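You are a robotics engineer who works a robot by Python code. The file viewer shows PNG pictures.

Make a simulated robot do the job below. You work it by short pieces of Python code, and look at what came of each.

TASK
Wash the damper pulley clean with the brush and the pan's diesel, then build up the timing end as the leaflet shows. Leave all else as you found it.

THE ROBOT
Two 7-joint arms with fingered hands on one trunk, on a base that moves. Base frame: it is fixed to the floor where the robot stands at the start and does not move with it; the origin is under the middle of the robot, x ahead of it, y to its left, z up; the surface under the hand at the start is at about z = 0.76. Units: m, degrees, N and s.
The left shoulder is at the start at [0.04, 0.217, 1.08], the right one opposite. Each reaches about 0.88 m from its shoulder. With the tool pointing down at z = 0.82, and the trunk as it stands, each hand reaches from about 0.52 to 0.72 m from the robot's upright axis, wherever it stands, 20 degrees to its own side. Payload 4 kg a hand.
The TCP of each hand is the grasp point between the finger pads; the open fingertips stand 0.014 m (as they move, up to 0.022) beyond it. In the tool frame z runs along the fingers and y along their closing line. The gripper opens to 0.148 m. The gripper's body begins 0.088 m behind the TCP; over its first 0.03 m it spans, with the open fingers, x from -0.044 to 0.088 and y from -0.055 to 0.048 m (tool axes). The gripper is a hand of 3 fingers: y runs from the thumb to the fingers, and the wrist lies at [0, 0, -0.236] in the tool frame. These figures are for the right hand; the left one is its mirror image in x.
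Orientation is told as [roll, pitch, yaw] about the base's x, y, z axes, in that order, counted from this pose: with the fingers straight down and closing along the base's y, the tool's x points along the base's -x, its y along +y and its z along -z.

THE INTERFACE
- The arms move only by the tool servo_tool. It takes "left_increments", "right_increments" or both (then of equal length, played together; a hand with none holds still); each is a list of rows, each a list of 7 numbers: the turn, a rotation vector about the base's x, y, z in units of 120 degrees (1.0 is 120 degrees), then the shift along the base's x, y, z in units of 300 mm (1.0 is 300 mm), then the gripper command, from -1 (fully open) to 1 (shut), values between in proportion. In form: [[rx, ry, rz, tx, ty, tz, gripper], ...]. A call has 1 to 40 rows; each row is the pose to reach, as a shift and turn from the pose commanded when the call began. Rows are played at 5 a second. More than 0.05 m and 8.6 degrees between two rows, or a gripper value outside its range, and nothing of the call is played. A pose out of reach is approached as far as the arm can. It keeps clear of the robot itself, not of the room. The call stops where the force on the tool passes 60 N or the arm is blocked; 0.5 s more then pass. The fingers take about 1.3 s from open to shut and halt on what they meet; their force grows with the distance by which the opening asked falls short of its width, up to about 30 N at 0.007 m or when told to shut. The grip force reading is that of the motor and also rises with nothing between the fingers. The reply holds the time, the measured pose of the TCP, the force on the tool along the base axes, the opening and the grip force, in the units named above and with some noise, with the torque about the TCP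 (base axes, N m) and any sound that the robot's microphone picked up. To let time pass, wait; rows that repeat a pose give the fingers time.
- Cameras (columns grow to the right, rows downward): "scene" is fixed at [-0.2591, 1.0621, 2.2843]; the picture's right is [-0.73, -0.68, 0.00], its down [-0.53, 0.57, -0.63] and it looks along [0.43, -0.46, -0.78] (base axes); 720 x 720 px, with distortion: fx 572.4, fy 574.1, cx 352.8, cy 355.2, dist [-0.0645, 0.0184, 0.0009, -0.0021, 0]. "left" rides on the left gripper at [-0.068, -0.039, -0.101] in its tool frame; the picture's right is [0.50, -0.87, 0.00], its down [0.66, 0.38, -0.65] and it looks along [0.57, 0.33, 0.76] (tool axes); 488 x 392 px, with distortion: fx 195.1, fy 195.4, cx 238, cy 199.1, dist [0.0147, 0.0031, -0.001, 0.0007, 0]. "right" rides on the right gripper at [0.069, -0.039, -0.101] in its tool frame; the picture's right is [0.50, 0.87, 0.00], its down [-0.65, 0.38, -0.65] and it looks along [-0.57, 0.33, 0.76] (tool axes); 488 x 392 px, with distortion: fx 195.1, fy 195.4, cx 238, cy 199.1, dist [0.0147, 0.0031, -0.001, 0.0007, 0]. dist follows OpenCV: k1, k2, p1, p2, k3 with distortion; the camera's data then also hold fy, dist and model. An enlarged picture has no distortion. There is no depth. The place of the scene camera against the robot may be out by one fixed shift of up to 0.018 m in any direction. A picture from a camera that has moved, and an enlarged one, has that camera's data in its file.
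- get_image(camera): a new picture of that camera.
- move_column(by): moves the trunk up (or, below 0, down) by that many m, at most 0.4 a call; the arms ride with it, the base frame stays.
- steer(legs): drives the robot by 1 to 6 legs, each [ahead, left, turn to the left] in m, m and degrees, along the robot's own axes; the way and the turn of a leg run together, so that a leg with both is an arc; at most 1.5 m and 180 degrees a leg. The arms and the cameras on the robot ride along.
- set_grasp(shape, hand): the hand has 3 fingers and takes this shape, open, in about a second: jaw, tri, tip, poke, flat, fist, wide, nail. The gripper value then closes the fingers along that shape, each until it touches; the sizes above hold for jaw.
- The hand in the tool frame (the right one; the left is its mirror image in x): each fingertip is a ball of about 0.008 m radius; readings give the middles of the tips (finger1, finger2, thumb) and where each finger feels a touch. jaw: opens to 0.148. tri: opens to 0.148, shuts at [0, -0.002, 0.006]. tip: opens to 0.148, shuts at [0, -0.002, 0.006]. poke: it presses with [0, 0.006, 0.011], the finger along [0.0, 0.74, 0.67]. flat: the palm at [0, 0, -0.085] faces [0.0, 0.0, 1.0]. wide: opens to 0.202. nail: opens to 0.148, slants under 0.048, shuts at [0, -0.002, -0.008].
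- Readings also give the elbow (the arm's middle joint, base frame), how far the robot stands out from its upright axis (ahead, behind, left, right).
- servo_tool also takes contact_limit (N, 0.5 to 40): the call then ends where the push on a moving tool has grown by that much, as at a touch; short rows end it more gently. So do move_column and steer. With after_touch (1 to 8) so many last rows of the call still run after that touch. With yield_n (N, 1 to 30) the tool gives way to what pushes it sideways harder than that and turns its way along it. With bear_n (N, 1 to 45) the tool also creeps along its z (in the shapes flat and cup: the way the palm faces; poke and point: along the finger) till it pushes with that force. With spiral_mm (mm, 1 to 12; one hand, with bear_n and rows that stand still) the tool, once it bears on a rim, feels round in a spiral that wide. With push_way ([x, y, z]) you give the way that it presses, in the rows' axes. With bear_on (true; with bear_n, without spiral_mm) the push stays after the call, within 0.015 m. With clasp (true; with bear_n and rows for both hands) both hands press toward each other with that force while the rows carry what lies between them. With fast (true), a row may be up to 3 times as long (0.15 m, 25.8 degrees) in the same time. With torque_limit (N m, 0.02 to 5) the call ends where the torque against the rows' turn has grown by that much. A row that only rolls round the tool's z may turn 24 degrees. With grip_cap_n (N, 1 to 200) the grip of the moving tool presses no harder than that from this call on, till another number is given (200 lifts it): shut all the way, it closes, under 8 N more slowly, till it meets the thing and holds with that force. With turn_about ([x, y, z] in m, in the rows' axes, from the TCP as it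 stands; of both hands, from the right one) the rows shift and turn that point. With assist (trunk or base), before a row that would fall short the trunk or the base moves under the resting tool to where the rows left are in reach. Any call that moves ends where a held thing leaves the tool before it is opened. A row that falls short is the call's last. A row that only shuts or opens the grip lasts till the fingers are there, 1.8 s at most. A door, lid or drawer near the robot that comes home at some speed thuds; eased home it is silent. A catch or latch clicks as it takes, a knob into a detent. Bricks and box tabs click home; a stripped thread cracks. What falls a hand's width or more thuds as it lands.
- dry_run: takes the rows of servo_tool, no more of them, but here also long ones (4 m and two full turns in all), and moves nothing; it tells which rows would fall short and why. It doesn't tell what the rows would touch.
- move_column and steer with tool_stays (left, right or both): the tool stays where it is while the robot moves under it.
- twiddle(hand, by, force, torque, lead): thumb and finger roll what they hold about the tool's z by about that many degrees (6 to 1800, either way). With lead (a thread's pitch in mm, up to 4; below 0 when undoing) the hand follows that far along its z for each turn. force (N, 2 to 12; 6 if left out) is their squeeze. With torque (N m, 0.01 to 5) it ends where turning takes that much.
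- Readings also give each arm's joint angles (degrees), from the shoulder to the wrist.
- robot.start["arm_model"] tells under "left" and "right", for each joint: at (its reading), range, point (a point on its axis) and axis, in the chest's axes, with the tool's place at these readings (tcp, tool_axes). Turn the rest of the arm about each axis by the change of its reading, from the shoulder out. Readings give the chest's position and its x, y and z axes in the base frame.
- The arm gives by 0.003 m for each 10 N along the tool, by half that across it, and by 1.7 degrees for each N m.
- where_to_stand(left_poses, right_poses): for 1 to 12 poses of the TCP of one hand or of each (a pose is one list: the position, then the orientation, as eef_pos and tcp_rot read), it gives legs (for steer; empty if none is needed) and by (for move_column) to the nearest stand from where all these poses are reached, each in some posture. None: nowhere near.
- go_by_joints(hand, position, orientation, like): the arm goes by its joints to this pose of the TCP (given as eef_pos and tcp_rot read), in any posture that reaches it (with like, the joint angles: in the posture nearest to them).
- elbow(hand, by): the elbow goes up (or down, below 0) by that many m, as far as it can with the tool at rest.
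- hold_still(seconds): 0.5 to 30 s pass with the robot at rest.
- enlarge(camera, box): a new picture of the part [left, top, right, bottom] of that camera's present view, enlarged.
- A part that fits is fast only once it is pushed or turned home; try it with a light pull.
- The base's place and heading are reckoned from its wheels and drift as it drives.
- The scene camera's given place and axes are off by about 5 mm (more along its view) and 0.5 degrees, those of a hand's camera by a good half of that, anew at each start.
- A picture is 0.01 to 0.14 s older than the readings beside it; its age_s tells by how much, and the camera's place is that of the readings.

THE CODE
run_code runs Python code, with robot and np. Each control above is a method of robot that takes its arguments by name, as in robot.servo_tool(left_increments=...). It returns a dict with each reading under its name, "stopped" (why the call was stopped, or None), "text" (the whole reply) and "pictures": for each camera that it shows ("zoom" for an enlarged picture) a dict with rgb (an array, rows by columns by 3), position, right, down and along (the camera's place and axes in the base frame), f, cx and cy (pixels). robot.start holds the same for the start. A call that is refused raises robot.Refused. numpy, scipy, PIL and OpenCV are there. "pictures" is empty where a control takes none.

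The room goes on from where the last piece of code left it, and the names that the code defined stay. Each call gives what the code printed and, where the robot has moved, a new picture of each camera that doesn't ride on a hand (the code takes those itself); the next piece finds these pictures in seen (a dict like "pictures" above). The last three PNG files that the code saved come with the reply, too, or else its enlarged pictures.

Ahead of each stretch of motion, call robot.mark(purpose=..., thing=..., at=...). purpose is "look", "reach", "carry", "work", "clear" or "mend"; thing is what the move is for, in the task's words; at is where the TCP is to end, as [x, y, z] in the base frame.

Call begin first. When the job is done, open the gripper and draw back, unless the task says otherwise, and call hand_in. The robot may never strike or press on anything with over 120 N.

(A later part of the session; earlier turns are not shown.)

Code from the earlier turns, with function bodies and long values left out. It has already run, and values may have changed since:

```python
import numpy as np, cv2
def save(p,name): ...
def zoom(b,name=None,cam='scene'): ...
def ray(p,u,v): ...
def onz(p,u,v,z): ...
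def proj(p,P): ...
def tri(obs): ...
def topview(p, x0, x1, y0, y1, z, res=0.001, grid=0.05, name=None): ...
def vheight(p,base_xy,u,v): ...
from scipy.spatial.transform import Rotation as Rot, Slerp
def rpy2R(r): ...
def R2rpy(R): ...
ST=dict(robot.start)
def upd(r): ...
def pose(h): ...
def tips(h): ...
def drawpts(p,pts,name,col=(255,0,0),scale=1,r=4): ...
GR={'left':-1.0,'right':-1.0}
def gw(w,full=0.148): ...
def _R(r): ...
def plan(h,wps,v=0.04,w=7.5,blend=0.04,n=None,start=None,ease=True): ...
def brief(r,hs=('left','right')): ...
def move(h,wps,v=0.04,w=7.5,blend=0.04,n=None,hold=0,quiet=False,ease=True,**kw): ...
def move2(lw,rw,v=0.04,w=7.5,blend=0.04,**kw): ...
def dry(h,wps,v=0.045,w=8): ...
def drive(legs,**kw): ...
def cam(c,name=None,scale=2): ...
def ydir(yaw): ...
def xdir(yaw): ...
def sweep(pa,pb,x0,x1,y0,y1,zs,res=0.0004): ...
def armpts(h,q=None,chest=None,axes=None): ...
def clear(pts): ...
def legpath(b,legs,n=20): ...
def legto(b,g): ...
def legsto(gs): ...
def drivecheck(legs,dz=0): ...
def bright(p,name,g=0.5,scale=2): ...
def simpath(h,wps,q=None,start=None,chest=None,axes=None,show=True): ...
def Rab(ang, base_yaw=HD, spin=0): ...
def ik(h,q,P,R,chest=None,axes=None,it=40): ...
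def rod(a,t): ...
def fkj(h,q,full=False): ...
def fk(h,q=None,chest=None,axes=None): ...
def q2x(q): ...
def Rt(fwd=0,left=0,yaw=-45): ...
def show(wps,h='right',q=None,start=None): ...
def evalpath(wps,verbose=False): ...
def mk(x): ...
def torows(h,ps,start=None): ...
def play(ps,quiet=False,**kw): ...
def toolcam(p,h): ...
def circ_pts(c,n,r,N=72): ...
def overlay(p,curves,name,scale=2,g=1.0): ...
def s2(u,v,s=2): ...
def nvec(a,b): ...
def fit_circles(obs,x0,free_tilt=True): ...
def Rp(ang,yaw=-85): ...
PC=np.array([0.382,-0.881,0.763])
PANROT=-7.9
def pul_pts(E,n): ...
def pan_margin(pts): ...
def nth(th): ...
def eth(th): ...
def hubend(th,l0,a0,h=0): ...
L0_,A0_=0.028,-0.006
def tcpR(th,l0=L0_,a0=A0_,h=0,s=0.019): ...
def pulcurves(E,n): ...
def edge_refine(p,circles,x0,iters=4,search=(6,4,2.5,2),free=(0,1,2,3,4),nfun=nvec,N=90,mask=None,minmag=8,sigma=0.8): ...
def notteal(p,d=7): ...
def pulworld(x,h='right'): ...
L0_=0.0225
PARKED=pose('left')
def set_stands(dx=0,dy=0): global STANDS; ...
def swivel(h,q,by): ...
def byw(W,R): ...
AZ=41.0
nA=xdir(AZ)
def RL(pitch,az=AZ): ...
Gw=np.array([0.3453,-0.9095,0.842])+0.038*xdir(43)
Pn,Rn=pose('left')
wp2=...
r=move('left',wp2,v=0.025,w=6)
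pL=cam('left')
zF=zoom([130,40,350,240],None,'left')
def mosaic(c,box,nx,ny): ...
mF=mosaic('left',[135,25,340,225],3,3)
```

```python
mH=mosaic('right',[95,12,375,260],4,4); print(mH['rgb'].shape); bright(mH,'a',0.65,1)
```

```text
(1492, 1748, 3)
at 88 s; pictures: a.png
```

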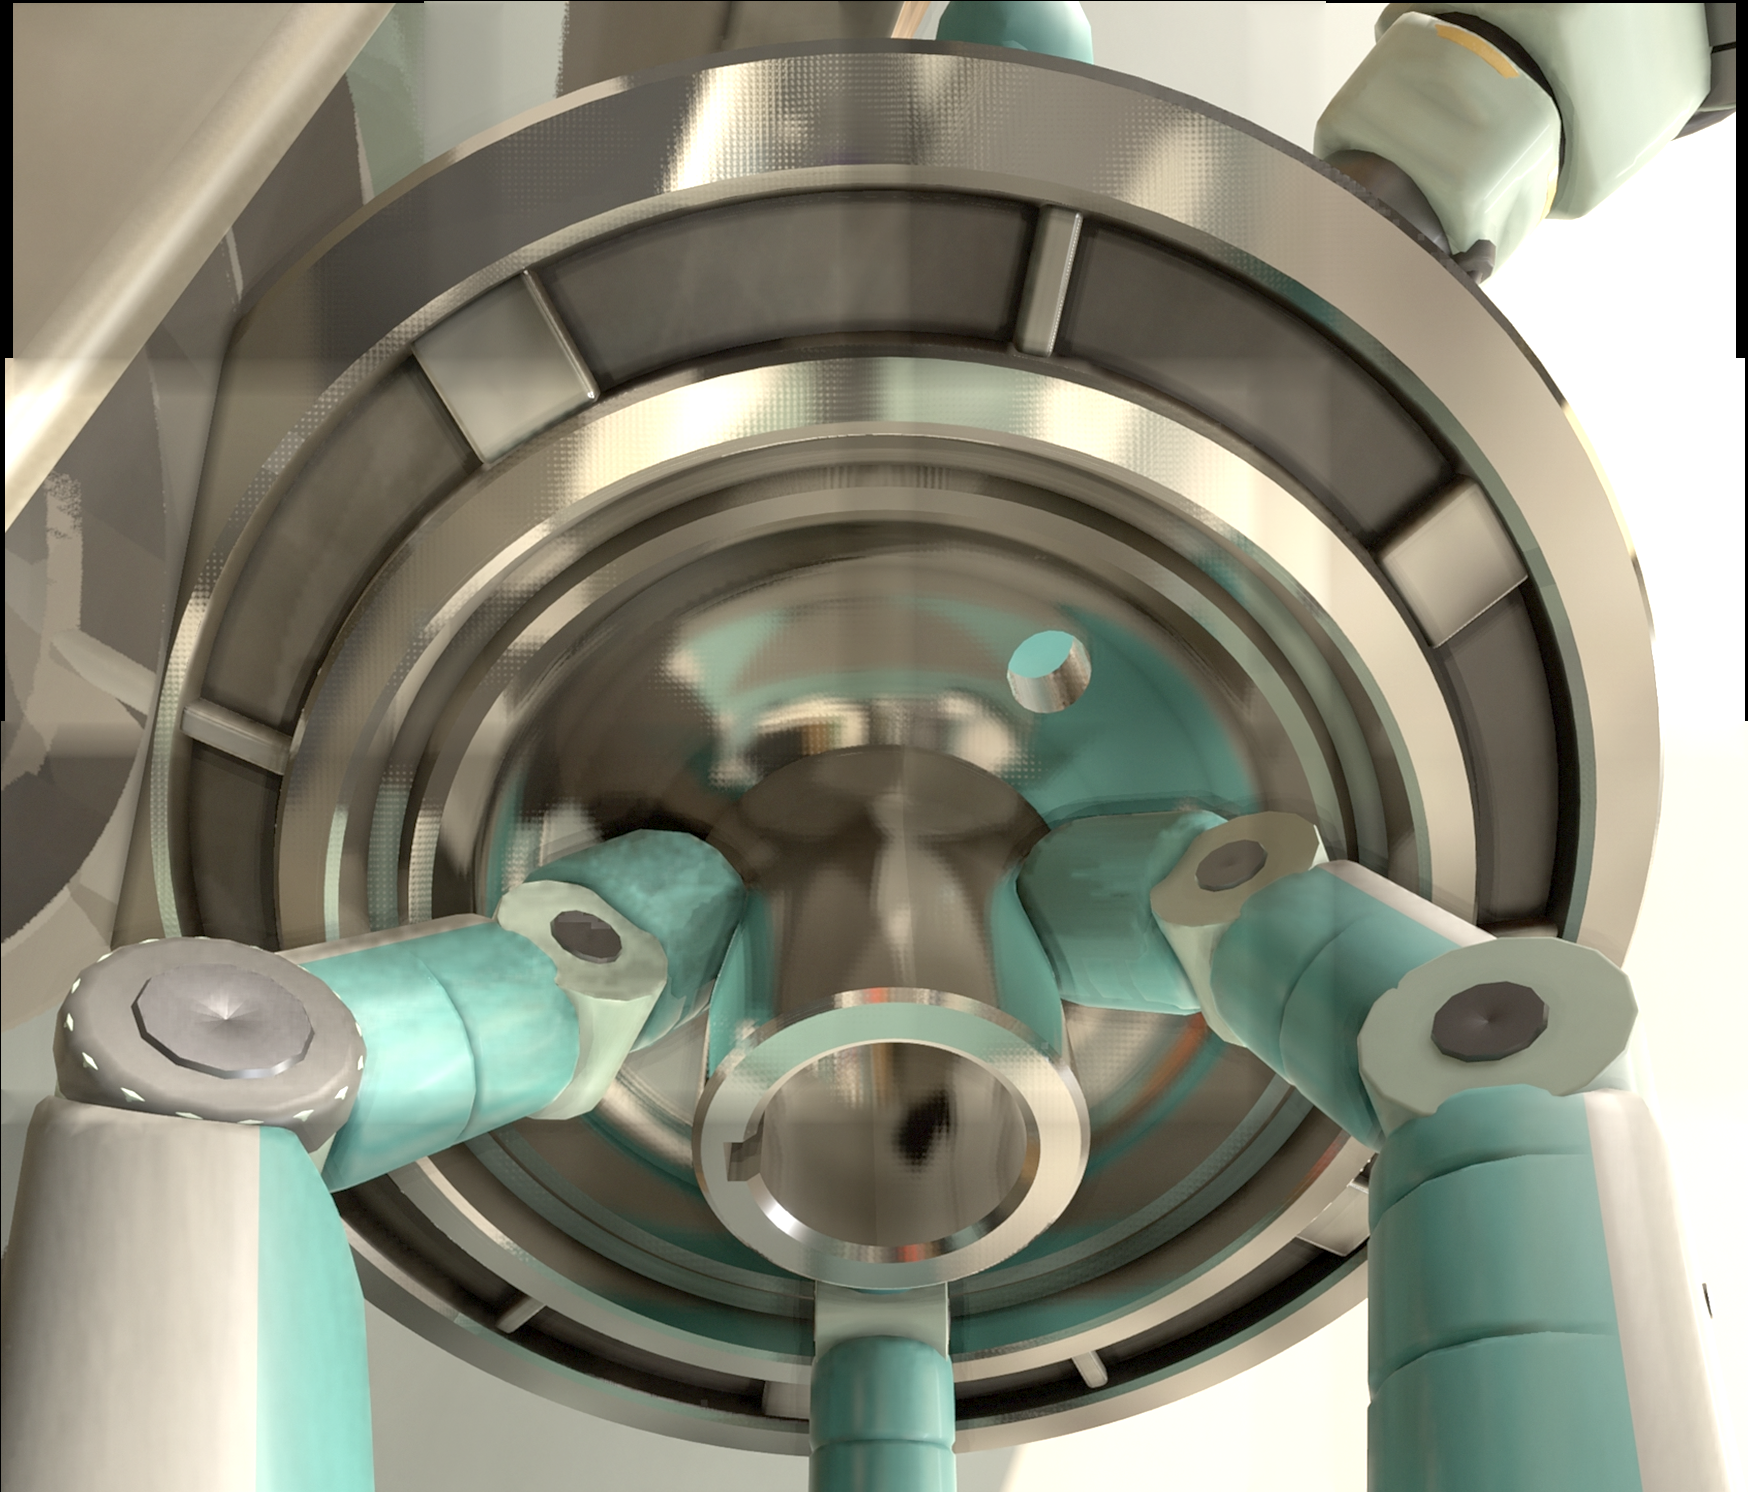

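```python
wpb=[(byw([0.612,-0.70,0.965],RL(22)),RL(22),-0.6),(byw([0.612,-0.755,1.09],RL(55)),RL(55),-0.3),([0.59,-0.79,0.90],[0,0,-45],0.0)]
simpath('left',wpb); d=dry('left',wpb)
robot.mark(purpose='clear',thing='damper pulley',at=[0.59,-0.79,0.90])
r=move('left',wpb,v=0.03,w=7)
r=upd(robot.set_grasp(shape='jaw',hand='left')); GR['left']=-1
pR=cam('right'); tR=toolcam(pR,'right')
x,nn,me=edge_refine(tR,[(0.01875,0),(0.079,0.021),(0.062,0.021)],[0.0023,-0.003,-0.0197,-0.036,-0.02],mask=notteal(tR)); print(x.round(4),nn,me)
Cw,nw=pulworld(x)
ks=[(33,0.020,-0.008,0.008),(25,0.006,-0.014,0.012),(16,-0.014,-0.02,0.013),(8,-0.03,-0.024,0.012),(0,-0.036,-0.024,0.009)]
for k in ks:
    for lag in (0,4): print(k[0],lag,np.round(pan_margin(pul_pts(hubend(*k),nth(k[0]-lag))),4),end=' | ')
```

```text
left q [  95.   23. -108.   47. -106.   99.  -98.] elbow [ 0.458 -0.546  1.166] err 0.0001 clear (0.041, [0.37, -0.44, 1.05], (0.415, -0.335))
dry: every row is in reach
left fingertips at the last pose, as now bent (base frame): [[0.682, -0.815, 0.904], [0.566, -0.699, 0.904], [0.524, -0.858, 0.904]]
t=91.3 stop=None
 left P=[0.5914, -0.7912, 0.9011] rot=[0.0, 0.0, -45.0] F=[-0.4, -0.1, 0.2] T=[0.0, 0.0, 0.01] w=0.0890 gf=0.1
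 | right_touch: [[0.0183, 0.0098, 0.005], [-0.0119, 0.0073, 0.0043], [-0.0001, -0.0212, 0.0053]]
 | left joints allow a turn about the tool's z of: [70.0, -280.0]
[ 0.0019 -0.0026 -0.0204 -0.0336 -0.0104] 215 0.0002625175213373937
hub end [ 0.3443 -0.911   0.8467] axis [ 0.732  0.677 -0.08 ] tilt 85.4 az 42.8 margin,low [0.0317 0.0012]
33 0 [0.0178 0.008 ] | 33 4 [0.0177 0.0097] | 25 0 [0.0213 0.012 ] | 25 4 [0.0205 0.0146] | 16 0 [0.0157 0.013 ] | 16 4 [0.0147 0.0165] | 8 0 [0.0146 0.012 ] | 8 4 [0.0142 0.0162] | 0 0 [0.007 0.009] | 0 4 [0.0097 0.0044] |
at 92 s; pictures: scene
```

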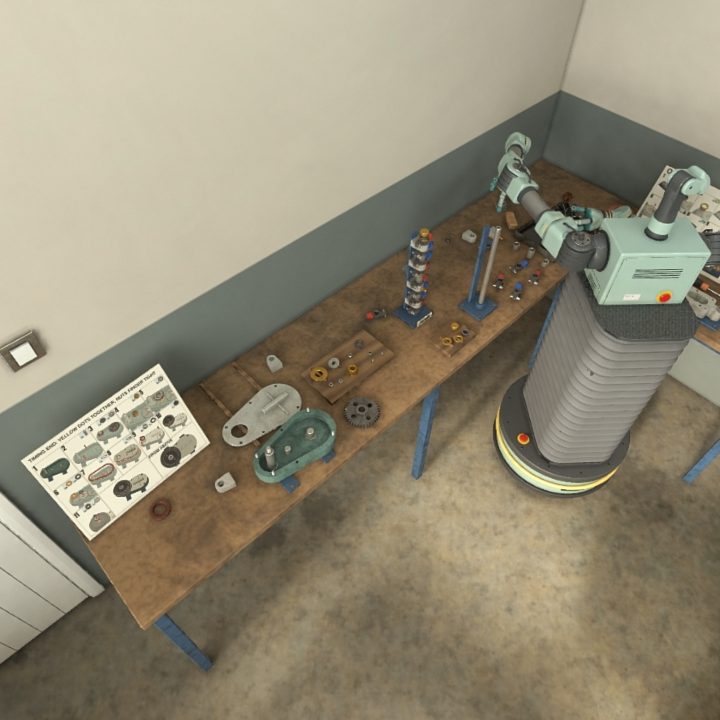

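```python
ks=[(72,72,L0_,A0_,0.005),(56,58,L0_,A0_,0.004),(42,45,L0_,A0_,0.005),(33,34,0.020,-0.008,0.012),(25,26,0.006,-0.014,0.017),(16,17,-0.014,-0.02,0.019),(8,9,-0.03,-0.024,0.018),(0,0,-0.036,-0.024,0.014),(0,0,-0.036,-0.024,0.004)]
wp=[(tcpR(th,l0,a0,h),Rp(ha,-45),None) for th,ha,l0,a0,h in ks]
print(np.round(wp[-1][0],4)); d=dry('right',wp)
robot.mark(purpose='carry',thing='damper pulley',at=[float(v) for v in wp[-1][0]])
r=move('right',wp,v=0.008,w=4,blend=0.004,hold=2)
print(ST['right_fingertips'])
pR=cam('right','a')
```

```text
[ 0.3894 -0.8439  0.812 ]
dry: every row is in reach
right fingertips at the last pose, as now bent (base frame): [[0.385, -0.817, 0.797], [0.409, -0.847, 0.797], [0.374, -0.86, 0.797]]
t=98.2 stop=None
 right P=[0.392, -0.8403, 0.8097] rot=[-0.1, 0.7, -45.1] F=[2.1, -0.2, 1.9] T=[0.2, -0.06, 0.02] w=0.0339 gf=30.1
 | left_mean force: [0.13, 0.35, 0.26]
 | right_mean force: [1.73, 0.04, -1.26]
 | right_touch: [[0.0198, 0.0092, 0.0049], [-0.0107, 0.0054, 0.004], [0.0018, -0.0214, 0.005]]
 | right joints allow a turn about the tool's z of: [60.0, -290.0]
[[0.0241, 0.0107, 0.0048], [-0.0152, 0.0092, 0.0035], [-0.0004, -0.0262, 0.0054]]
at 98 s; pictures: scene, a.png
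```

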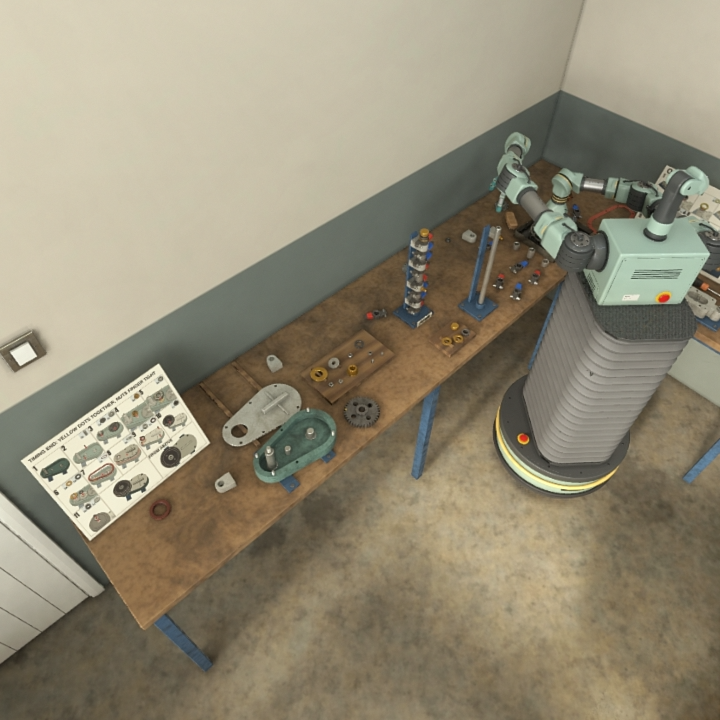

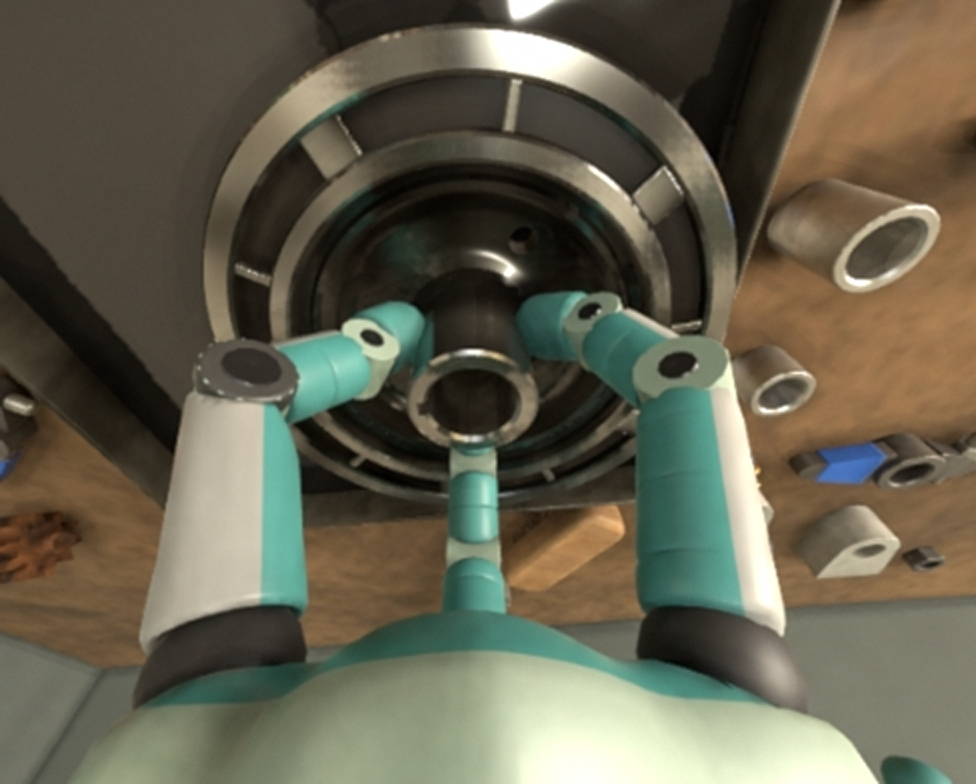

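```python
def tilt_to(yaw,ang,az): return Rot.from_rotvec(xdir(az-90)*np.radians(ang)).as_matrix()@rpy2R([0,0,yaw])
robot.mark(purpose='clear',thing='damper pulley',at=[0.13,-1.0,0.95])
r=move('right',[(None,None,gw(0.045))],n=1,hold=1,quiet=True)
Pr=pose('right')[0]
rw=[(Pr+[0,0,0.06],None,None),([0.30,-0.90,0.93],[0,0,-30],-0.2),([0.13,-1.0,0.95],tilt_to(3,22,33),-1)]
simpath('right',rw); dry('right',rw)
r=move('right',rw,v=0.035)
robot.mark(purpose='reach',thing='brush',at=PARKED[0].tolist())
r=move('left',[(PARKED[0]+[0,0,0.05],PARKED[1],gw(0.07)),(PARKED[0]+[0,0,0.02],None,None)],v=0.03)
pL=cam('left'); topview(pL,0.48,0.64,-0.90,-0.75,0.79,0.00025,0.01,'b')
pR=cam('right','a'); print(ST['left_fingertips'])
```

```text
right q [  89.   57.  -83.  108. -106.   91.   65.] elbow [-0.222 -1.047  1.141] err 0.0000 clear (0.436, [0.39, -0.84, 0.91], (0.415, -0.335))
dry: every row is in reach
right fingertips at the last pose, as now bent (base frame): [[0.107, -0.985, 0.928], [0.157, -0.985, 0.946], [0.136, -1.029, 0.928]]
t=105.6 stop=None
 right P=[0.1314, -0.9992, 0.9371] rot=[11.4, -19.1, 0.7] F=[0.5, -1.3, 0.4] T=[-0.03, 0.02, -0.02] w=0.1469 gf=0.0
 | right joints allow a turn about the tool's z of: [110.0, -240.0]
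t=108.1 stop=None
 left P=[0.5629, -0.8158, 0.8078] rot=[0.0, 0.0, -45.0] F=[0.5, 0.6, 0.1] T=[0.02, -0.01, -0.01] w=0.0697 gf=0.1
 | left joints allow a turn about the tool's z of: [80.0, -270.0]
[[-0.0356, 0.0212, 0.0054], [0.0367, 0.0207, 0.0063], [-0.0002, -0.043, 0.0062]]
at 108 s; pictures: scene, b.png, a.png
```

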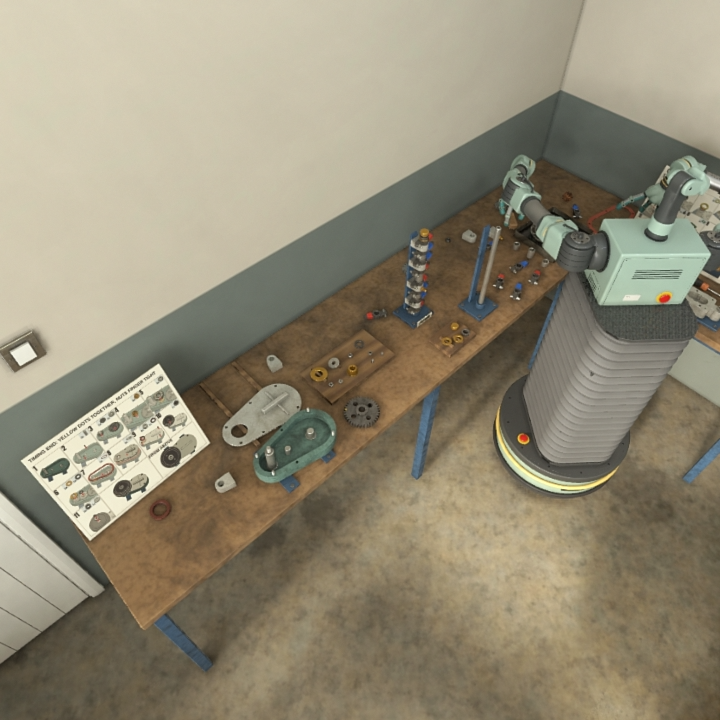

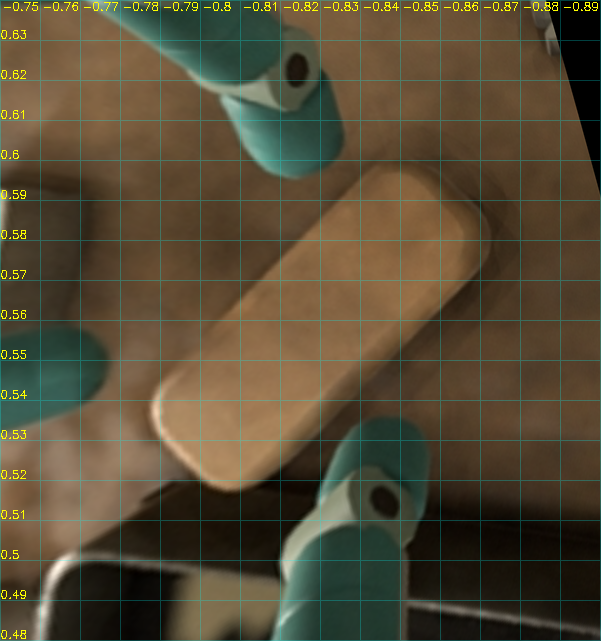

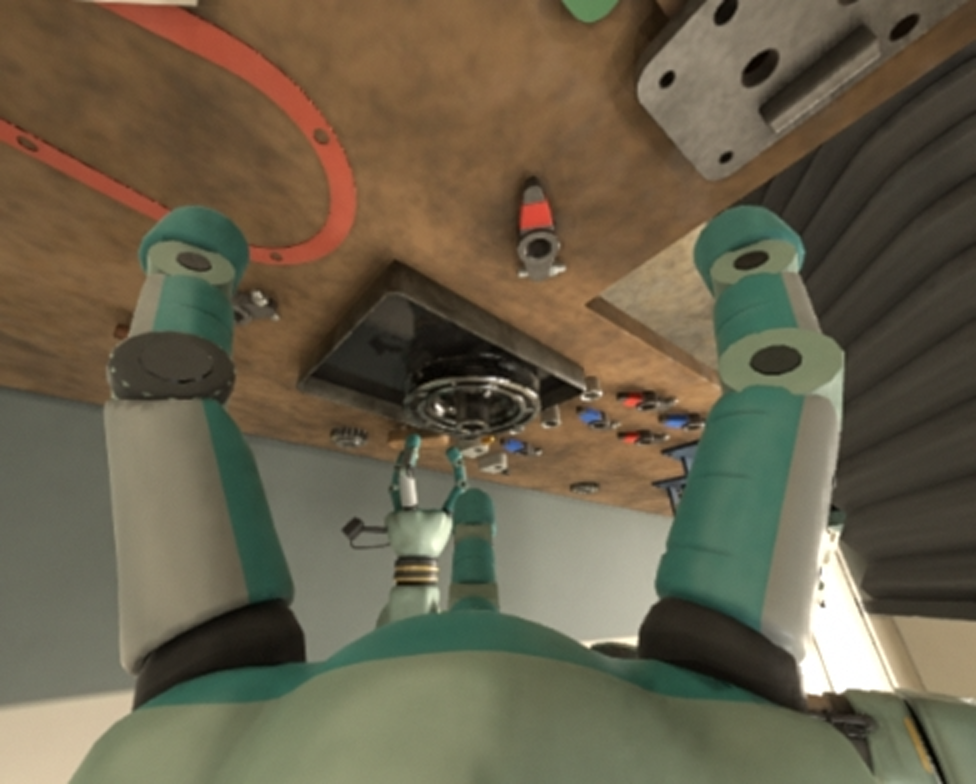

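```python
print(ST['right_eef_pos'],Pr,ST['chest position'],ST['trunk travel left (down, up)'],ST['right_joint angles'],fk('right')[0][7])
mB0=mosaic('right',[195,170,280,225],1,1); bright(mB0,'a',0.65,2)
r=move('left',[([0.5645,-0.8215,0.787],None,None)],v=0.012)
r=move('left',[(None,None,1.0)],n=1,hold=1,grip_cap_n=25)
print(ST['left_fingertips'])
```

```text
[0.1313, -0.9993, 0.9371] [ 0.3902 -0.8411  0.812 ] [-0.0478, -0.5082, 1.1402] [-0.311, 0.195] [88.0, 56.6, -83.5, 109.2, -106.3, 89.1, 67.4] [ 0.12970374 -0.9967264   0.94237852]
t=109.4 stop=None
 left P=[0.5658, -0.8225, 0.786] rot=[0.0, 0.0, -45.0] F=[-0.4, -0.1, 0.4] T=[-0.01, 0.01, 0.01] w=0.0697 gf=0.1
 | left joints allow a turn about the tool's z of: [80.0, -270.0]
t=111.0 stop=None
 left P=[0.5657, -0.8227, 0.7859] rot=[0.0, 0.0, -45.0] F=[0.4, -0.9, 0.1] T=[-0.01, -0.03, 0.0] w=0.0431 gf=25.0
 | left_mean force: [0.16, 0.14, 0.03]
 | left_touch: [[-0.0212, 0.0084, 0.0049], [0.0179, 0.0085, 0.0058], [0.0003, -0.0278, 0.0062]]
 | right_mean force: [0.11, -0.12, 0.09]
 | left joints allow a turn about the tool's z of: [80.0, -270.0]
[[-0.0207, 0.0135, 0.0048], [0.0187, 0.0131, 0.0045], [-0.0006, -0.0341, 0.0054]]
at 111 s; pictures: scene, a.png
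```

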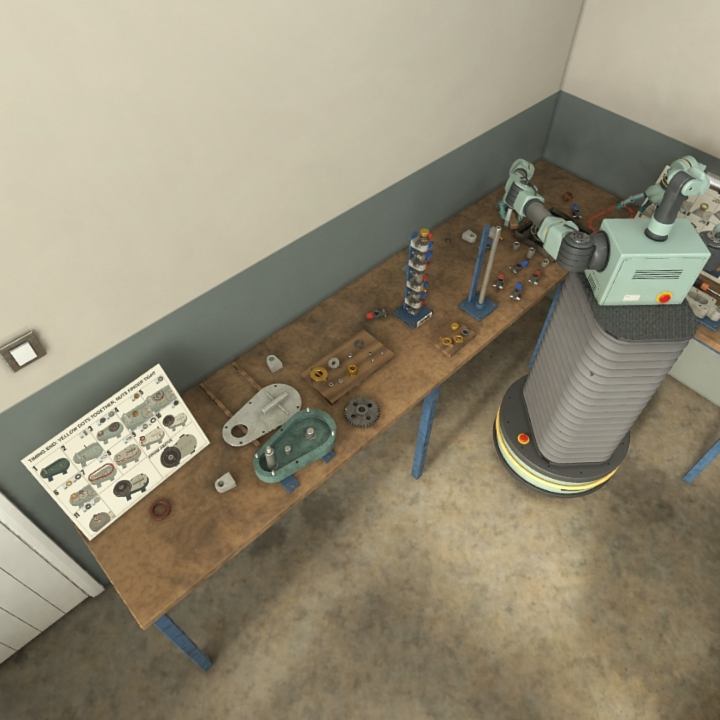

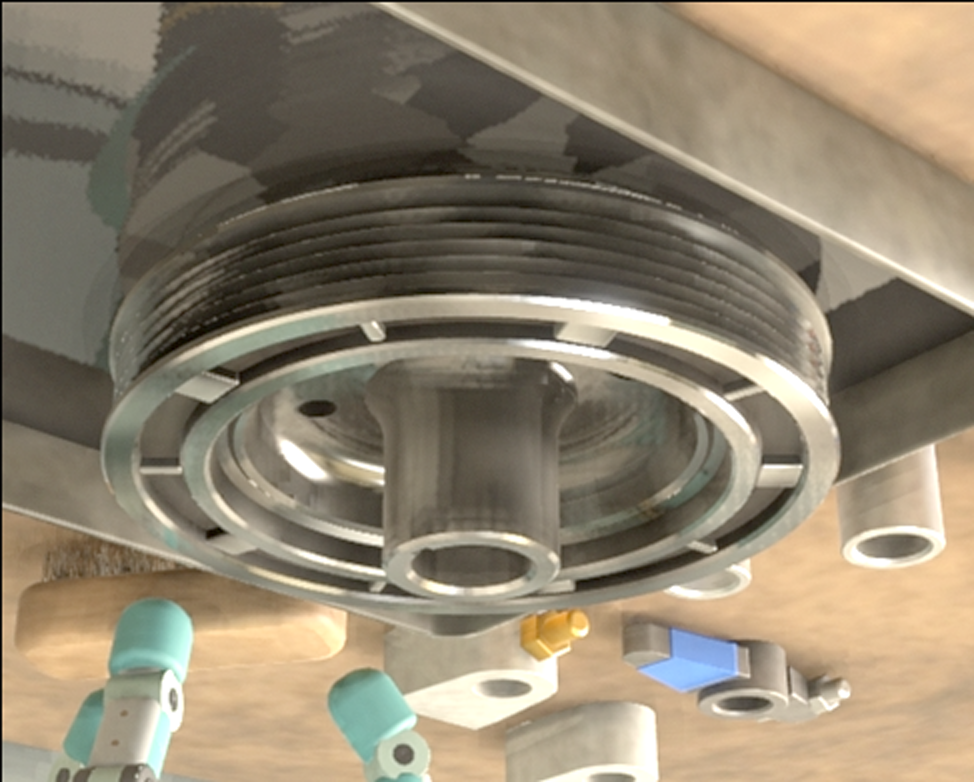

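```python
DIP=PC+(-0.045)*xdir(PANROT)+(-0.070)*ydir(PANROT); DIP[2]=0.791
Pn=pose('left')[0]
wp=[(Pn+[-0.005,0,0.06],None,None),([0.46,-0.87,0.885],[0,0,-30],None),(DIP+[0.01,0.005,0.085],[0,0,PANROT],None),(DIP+[0,0,0.055],None,None)]
simpath('left',wp+[(DIP,None,None)]); dry('left',wp+[(DIP,None,None)])
robot.mark(purpose='work',thing='brush',at=DIP.round(3).tolist())
r=move('left',wp,v=0.035)
pL=cam('left','a'); print(ST['left_fingertips'])
zR=zoom([140,120,300,260],None,'right')
P,R=pose('left')
topview(pL,0.24,0.48,-1.03,-0.79,0.793,0.0003,0.01,'b'); bright(zR,'c',0.7,2)
```

```text
left q [  83.   -3. -102.   51. -115.   91.  -25.] elbow [ 0.347 -0.673  1.09 ] err 0.0000 clear (0.104, [0.26, -0.46, 1.14], (0.373, -0.325))
dry: every row is in reach
left fingertips at the last pose, as now bent (base frame): [[0.35, -0.935, 0.787], [0.311, -0.93, 0.786], [0.322, -0.979, 0.785]]
t=114.1 stop=None
 left P=[0.3254, -0.9446, 0.8478] rot=[0.0, -0.1, -7.6] F=[0.2, 0.1, -0.9] T=[-0.02, -0.03, 0.0] w=0.0387 gf=25.0
 | left_touch: [[-0.0077, 0.0058, 0.0009], [0.0044, 0.0063, 0.0016], [0.0003, -0.0303, 0.0047]]
 | left joints allow a turn about the tool's z of: [150.0, -210.0]
[[-0.0075, 0.0091, -0.0008], [0.0056, 0.0098, -0.0001], [-0.0007, -0.0343, 0.0065]]
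at 114 s; pictures: scene, a.png, b.png, c.png
```

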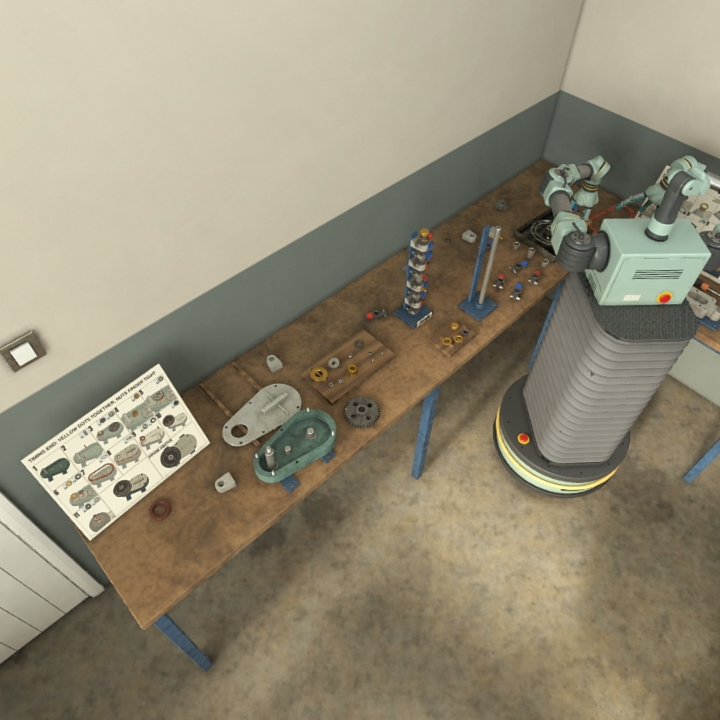

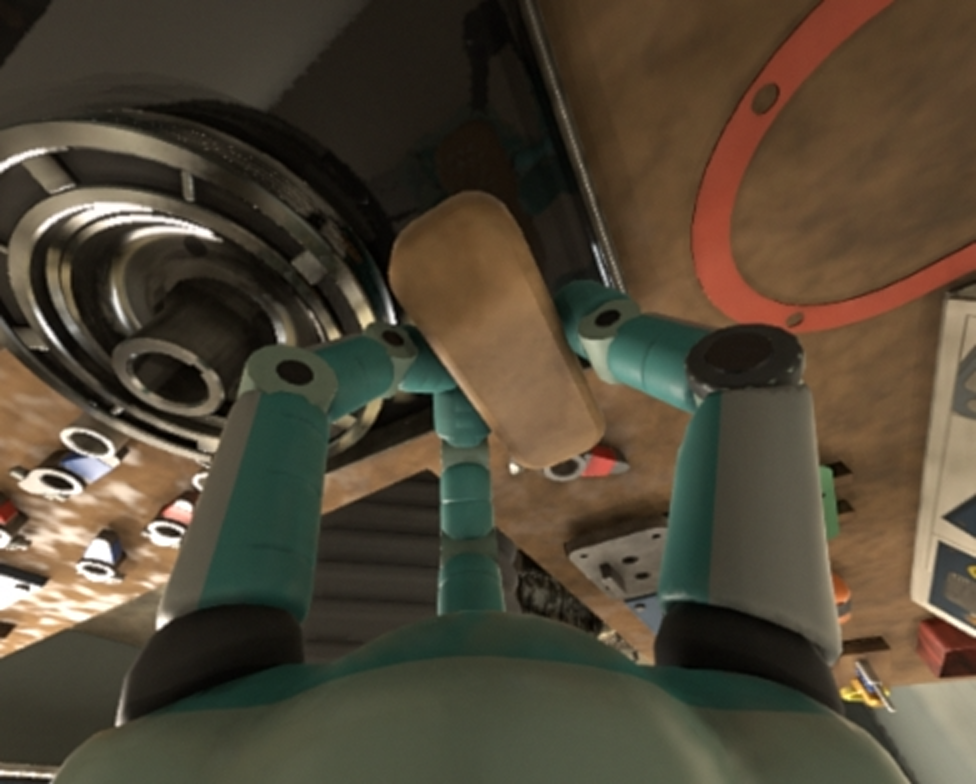

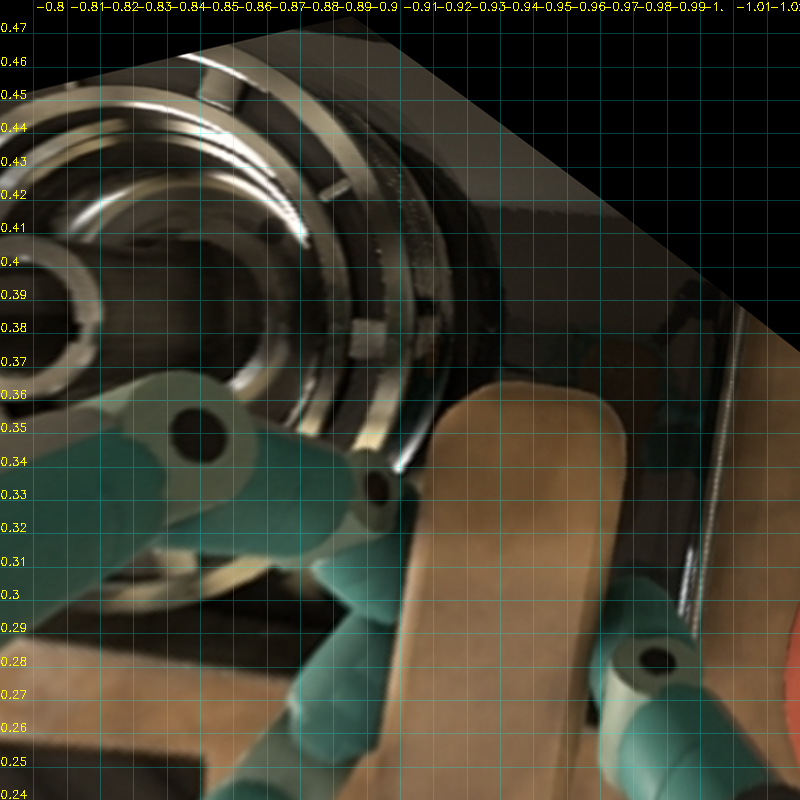

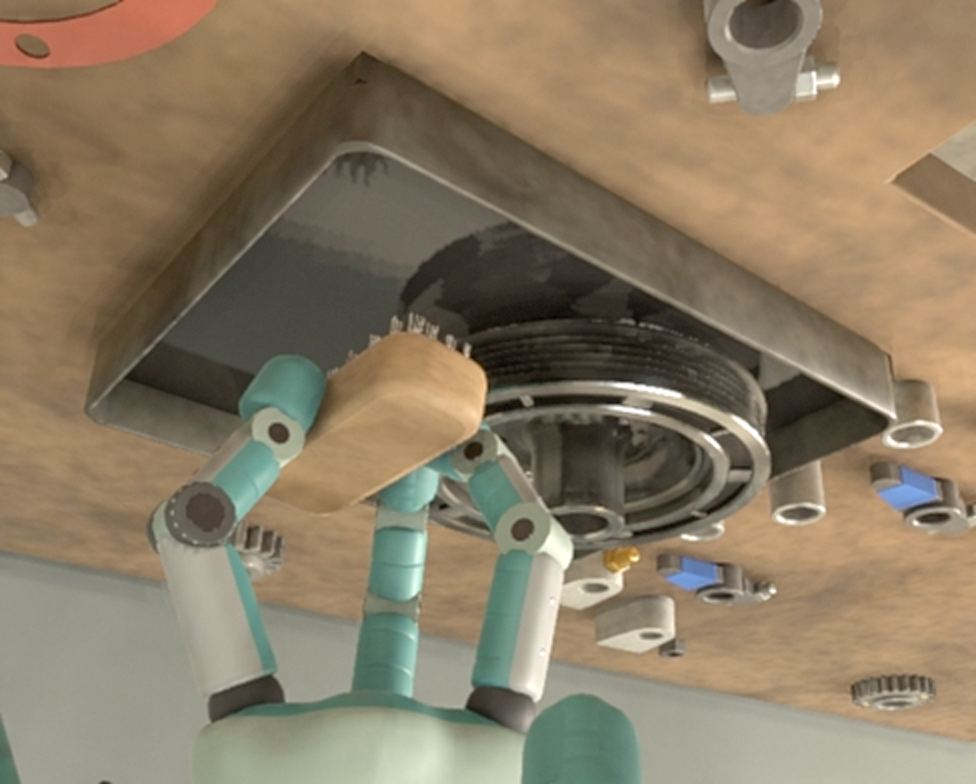

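```python
def ndown(a,b): n=np.array([a,b,-1.]); return n/np.linalg.norm(n)
x,nn,me=edge_refine(pL,[(0.01875,0),(0.079,0.021),(0.062,0.021)],[0.387,-0.838,0.827,0,0],mask=notteal(pL),nfun=ndown,free=(0,1,2)); print(x.round(4),nn,me)
overlay(pL,pulcurves(x[:3],np.array([0,0,-1.])),'a',g=0.7); PULC=x[:3].copy()
Pn=pose('left')[0]
r=move('left',[([0.328,-0.946,0.805],None,None)],v=0.025,quiet=True)
r=move('left',[([0.328,-0.946,0.786],None,None)],v=0.004,contact_limit=2.5)
bright(zoom([140,120,300,260],None,'right'),'c',0.7,2)
```

```text
[ 0.3854 -0.8432  0.8309  0.      0.    ] 202 0.00022396136500396277
t=117.1 stop=stopped in row 7 (left hand): the force on the tool changed by as much as was asked; the commanded pose now lies on the row's line, as far along as the tool got
 left P=[0.3311, -0.9443, 0.79] rot=[0.0, 0.0, -7.6] F=[-0.1, -0.3, 0.9] T=[0.01, 0.01, -0.01] w=0.0393 gf=24.8
 | left_touch: [[-0.0073, 0.0063, 0.0008], [0.0051, 0.005, 0.0004], [0.0004, -0.0303, 0.0055]]
 | left joints allow a turn about the tool's z of: [150.0, -210.0]
 | stopped in row 7 (left hand): the force on the tool changed by as much as was asked; the commanded pose now lies on the row's line, as far along as the tool got
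at 117 s; pictures: scene, a.png, c.png
```

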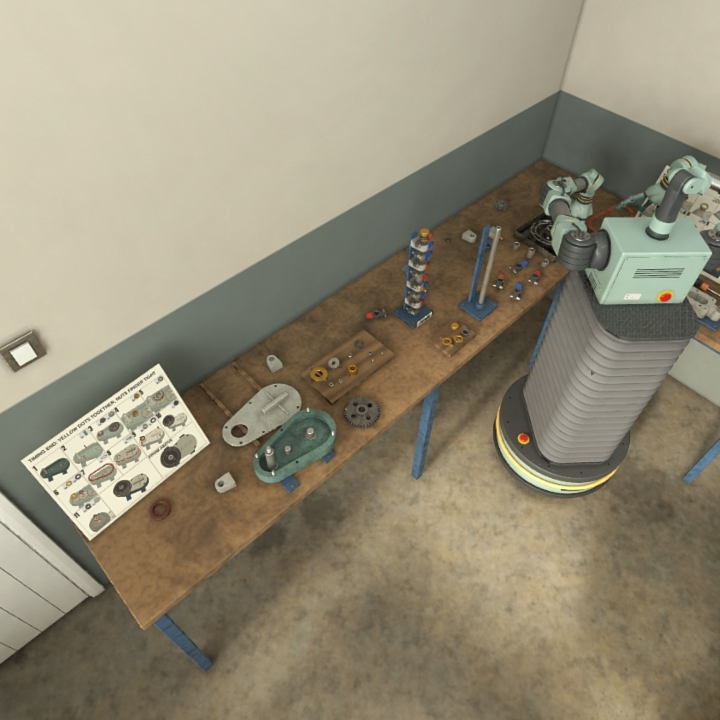

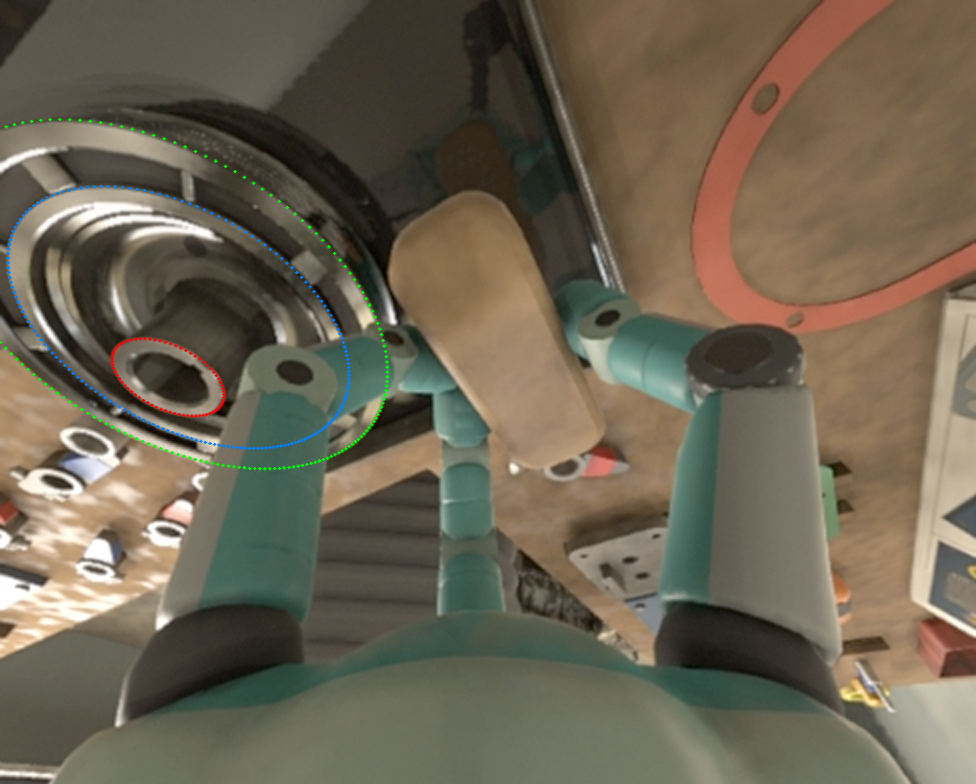

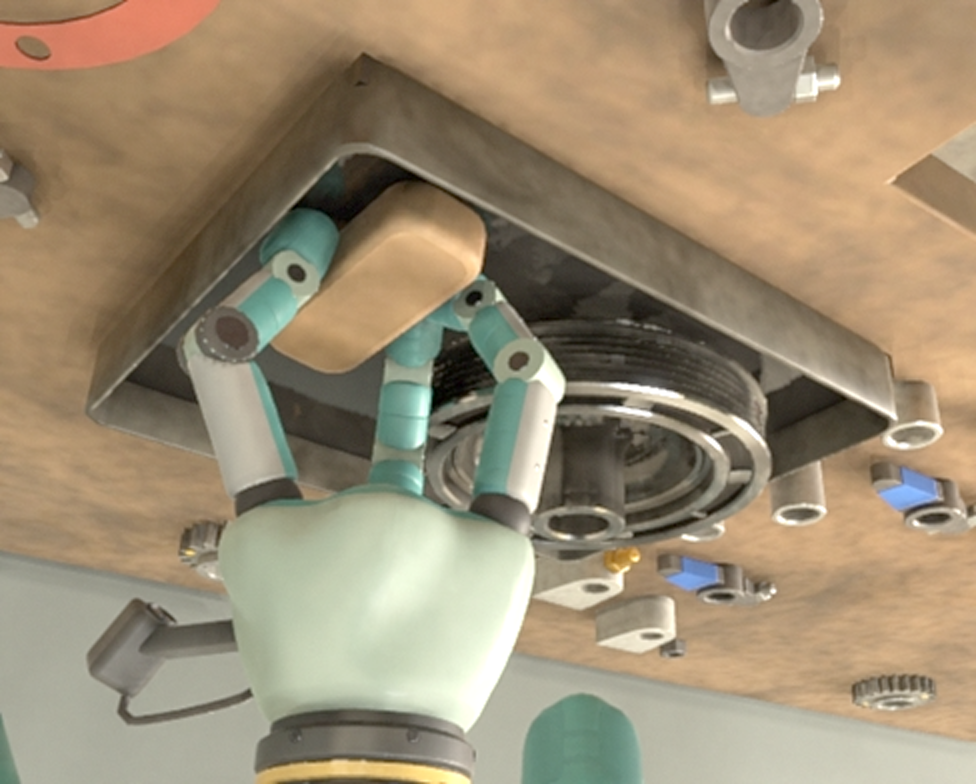

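```python
PCEN=np.array([0.387,-0.840,0.0])
def lap(t,yaw=PANROT,a=0.076,b=0.068,e=2.2):
    c,s=np.cos(np.radians(t)),np.sin(np.radians(t)); k=(abs(c)**e+abs(s)**e)**(-1/e)
    return PCEN+a*k*c*xdir(yaw)+b*k*s*ydir(yaw)+0.0125*ydir(yaw)
Pn=pose('left')[0]; S_=lap(-100)
r=move('left',[(Pn+[0,0,0.056],None,None),(S_+[0,0,0.846],[0,0,PANROT],None),(S_+[0,0,0.838],None,None)],v=0.025,blend=0.012)
robot.mark(purpose='work',thing='damper pulley',at=(S_+[0,0,0.833]).round(3).tolist())
r=move('left',[(S_+[0,0,0.826],None,None)],v=0.004,contact_limit=3)
zS=pose('left')[0][2]; Rn=pose('left')[1]
def scrub(t0,t1,n,force=5,**k):
    P0,Rn=pose('left'); ts=np.linspace(t0,t1,n+1)[1:]
    ps=[(lap(t,**k)+[0,0,P0[2]],Rn,1.0) for t in ts]
    return play({'left':ps},bear_n=force)
if zS>0.828:
    r=scrub(-100,-100+720,38)
    bright(zoom([140,120,300,260],None,'right'),'c',0.7,2); bright(cam('left'),'a',0.7,2)
```

```text
t=119.2 stop=None
 left P=[0.3633, -0.8931, 0.8355] rot=[0.3, 0.3, -8.1] F=[-0.4, 0.3, 0.4] T=[-0.03, 0.01, 0.01] w=0.0395 gf=24.4
 | left_touch: [[-0.007, 0.0042, 0.0004], [0.0058, 0.0058, 0.0009], [-0.0006, -0.0299, 0.0043]]
 | left joints allow a turn about the tool's z of: [150.0, -210.0]
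t=120.3 stop=stopped in row 3 (left hand): the force on the tool changed by as much as was asked; the commanded pose now lies on the row's line, as far along as the tool got
 left P=[0.3634, -0.893, 0.8354] rot=[0.3, 0.3, -8.1] F=[0.0, 0.0, 0.7] T=[-0.03, 0.01, -0.03] w=0.0399 gf=24.8
 | left_touch: [[-0.0066, 0.0042, 0.0013], [0.0052, 0.006, 0.0007], [0.0003, -0.0296, 0.0045]]
 | left joints allow a turn about the tool's z of: [150.0, -210.0]
 | stopped in row 3 (left hand): the force on the tool changed by as much as was asked; the commanded pose now lies on the row's line, as far along as the tool got
t=128.7 stop=None
 left P=[0.3602, -0.8923, 0.8165] rot=[0.5, 0.8, -8.4] F=[-12.7, 5.1, 7.4] T=[-0.07, 0.08, -0.14] w=0.0370 gf=25.0
 | left_touch: [[-0.003, 0.0088, -0.0022], -, [-0.0019, -0.0256, 0.0025]]
 | left joints allow a turn about the tool's z of: [150.0, -210.0]
at 129 s; pictures: scene, c.png, a.png
```

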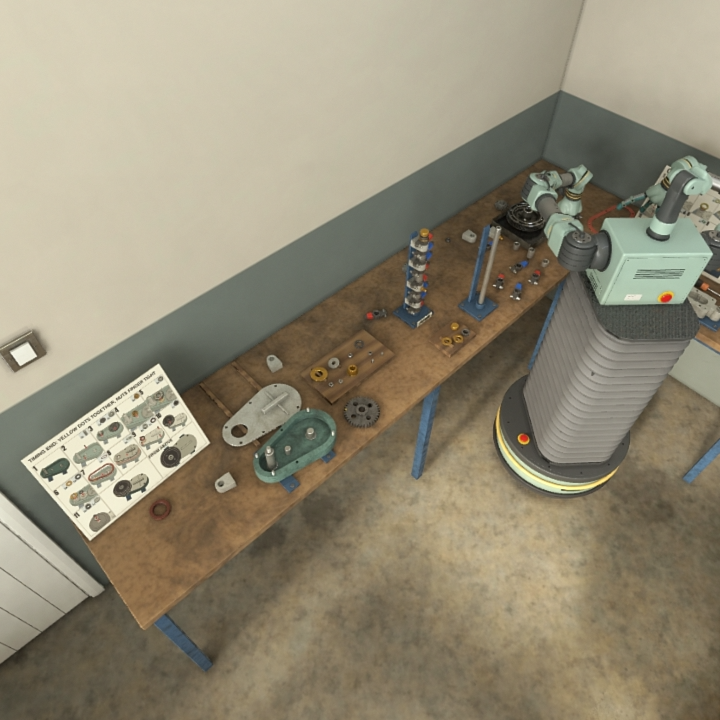

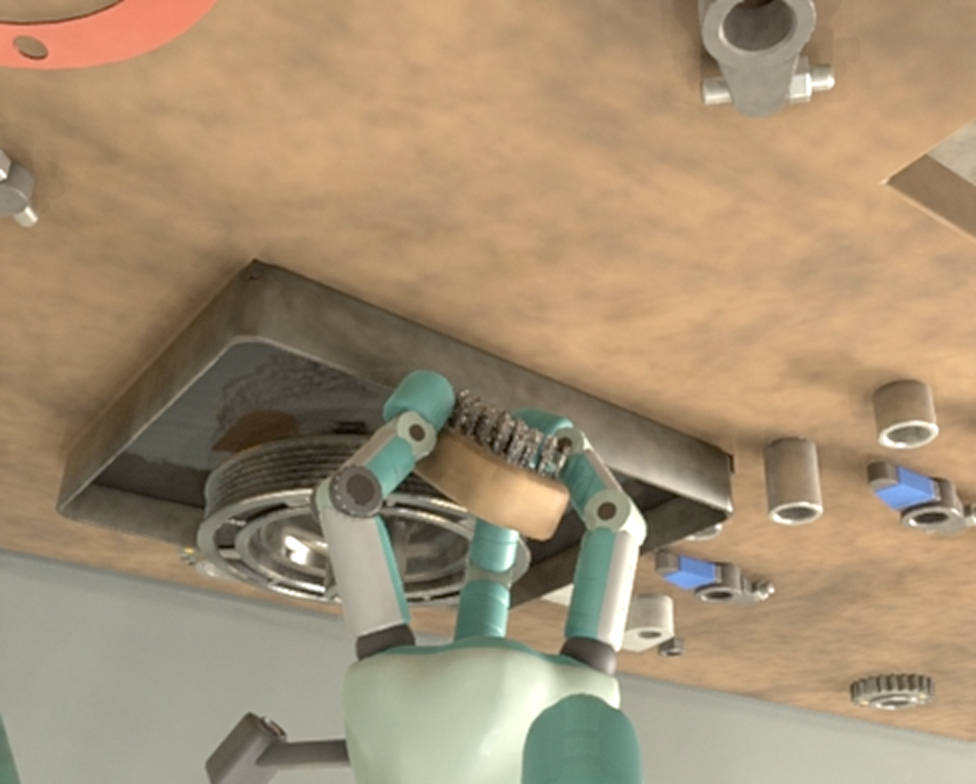

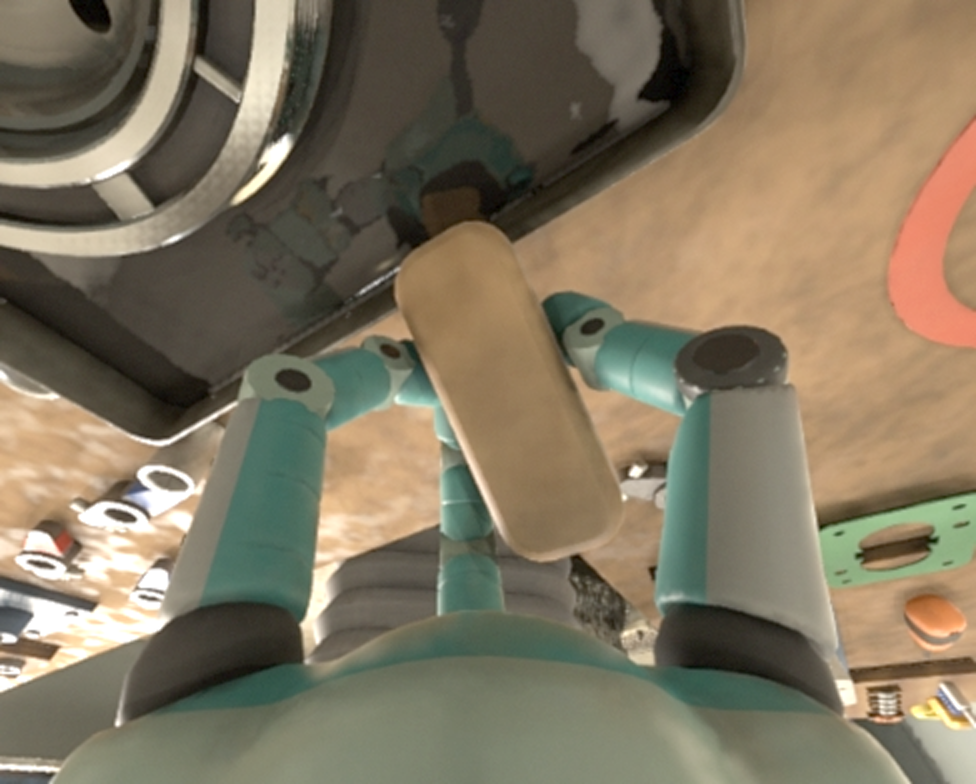

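```python
zk2=zoom([470,170,590,290],'a'); pR=cam('right','b'); pL=cam('left'); 
topview(zk2,0.25,0.8,-1.15,-0.55,0.78,0.0007,0.05,'c');
```

```text
at 129 s; pictures: a.png, b.png, c.png
```

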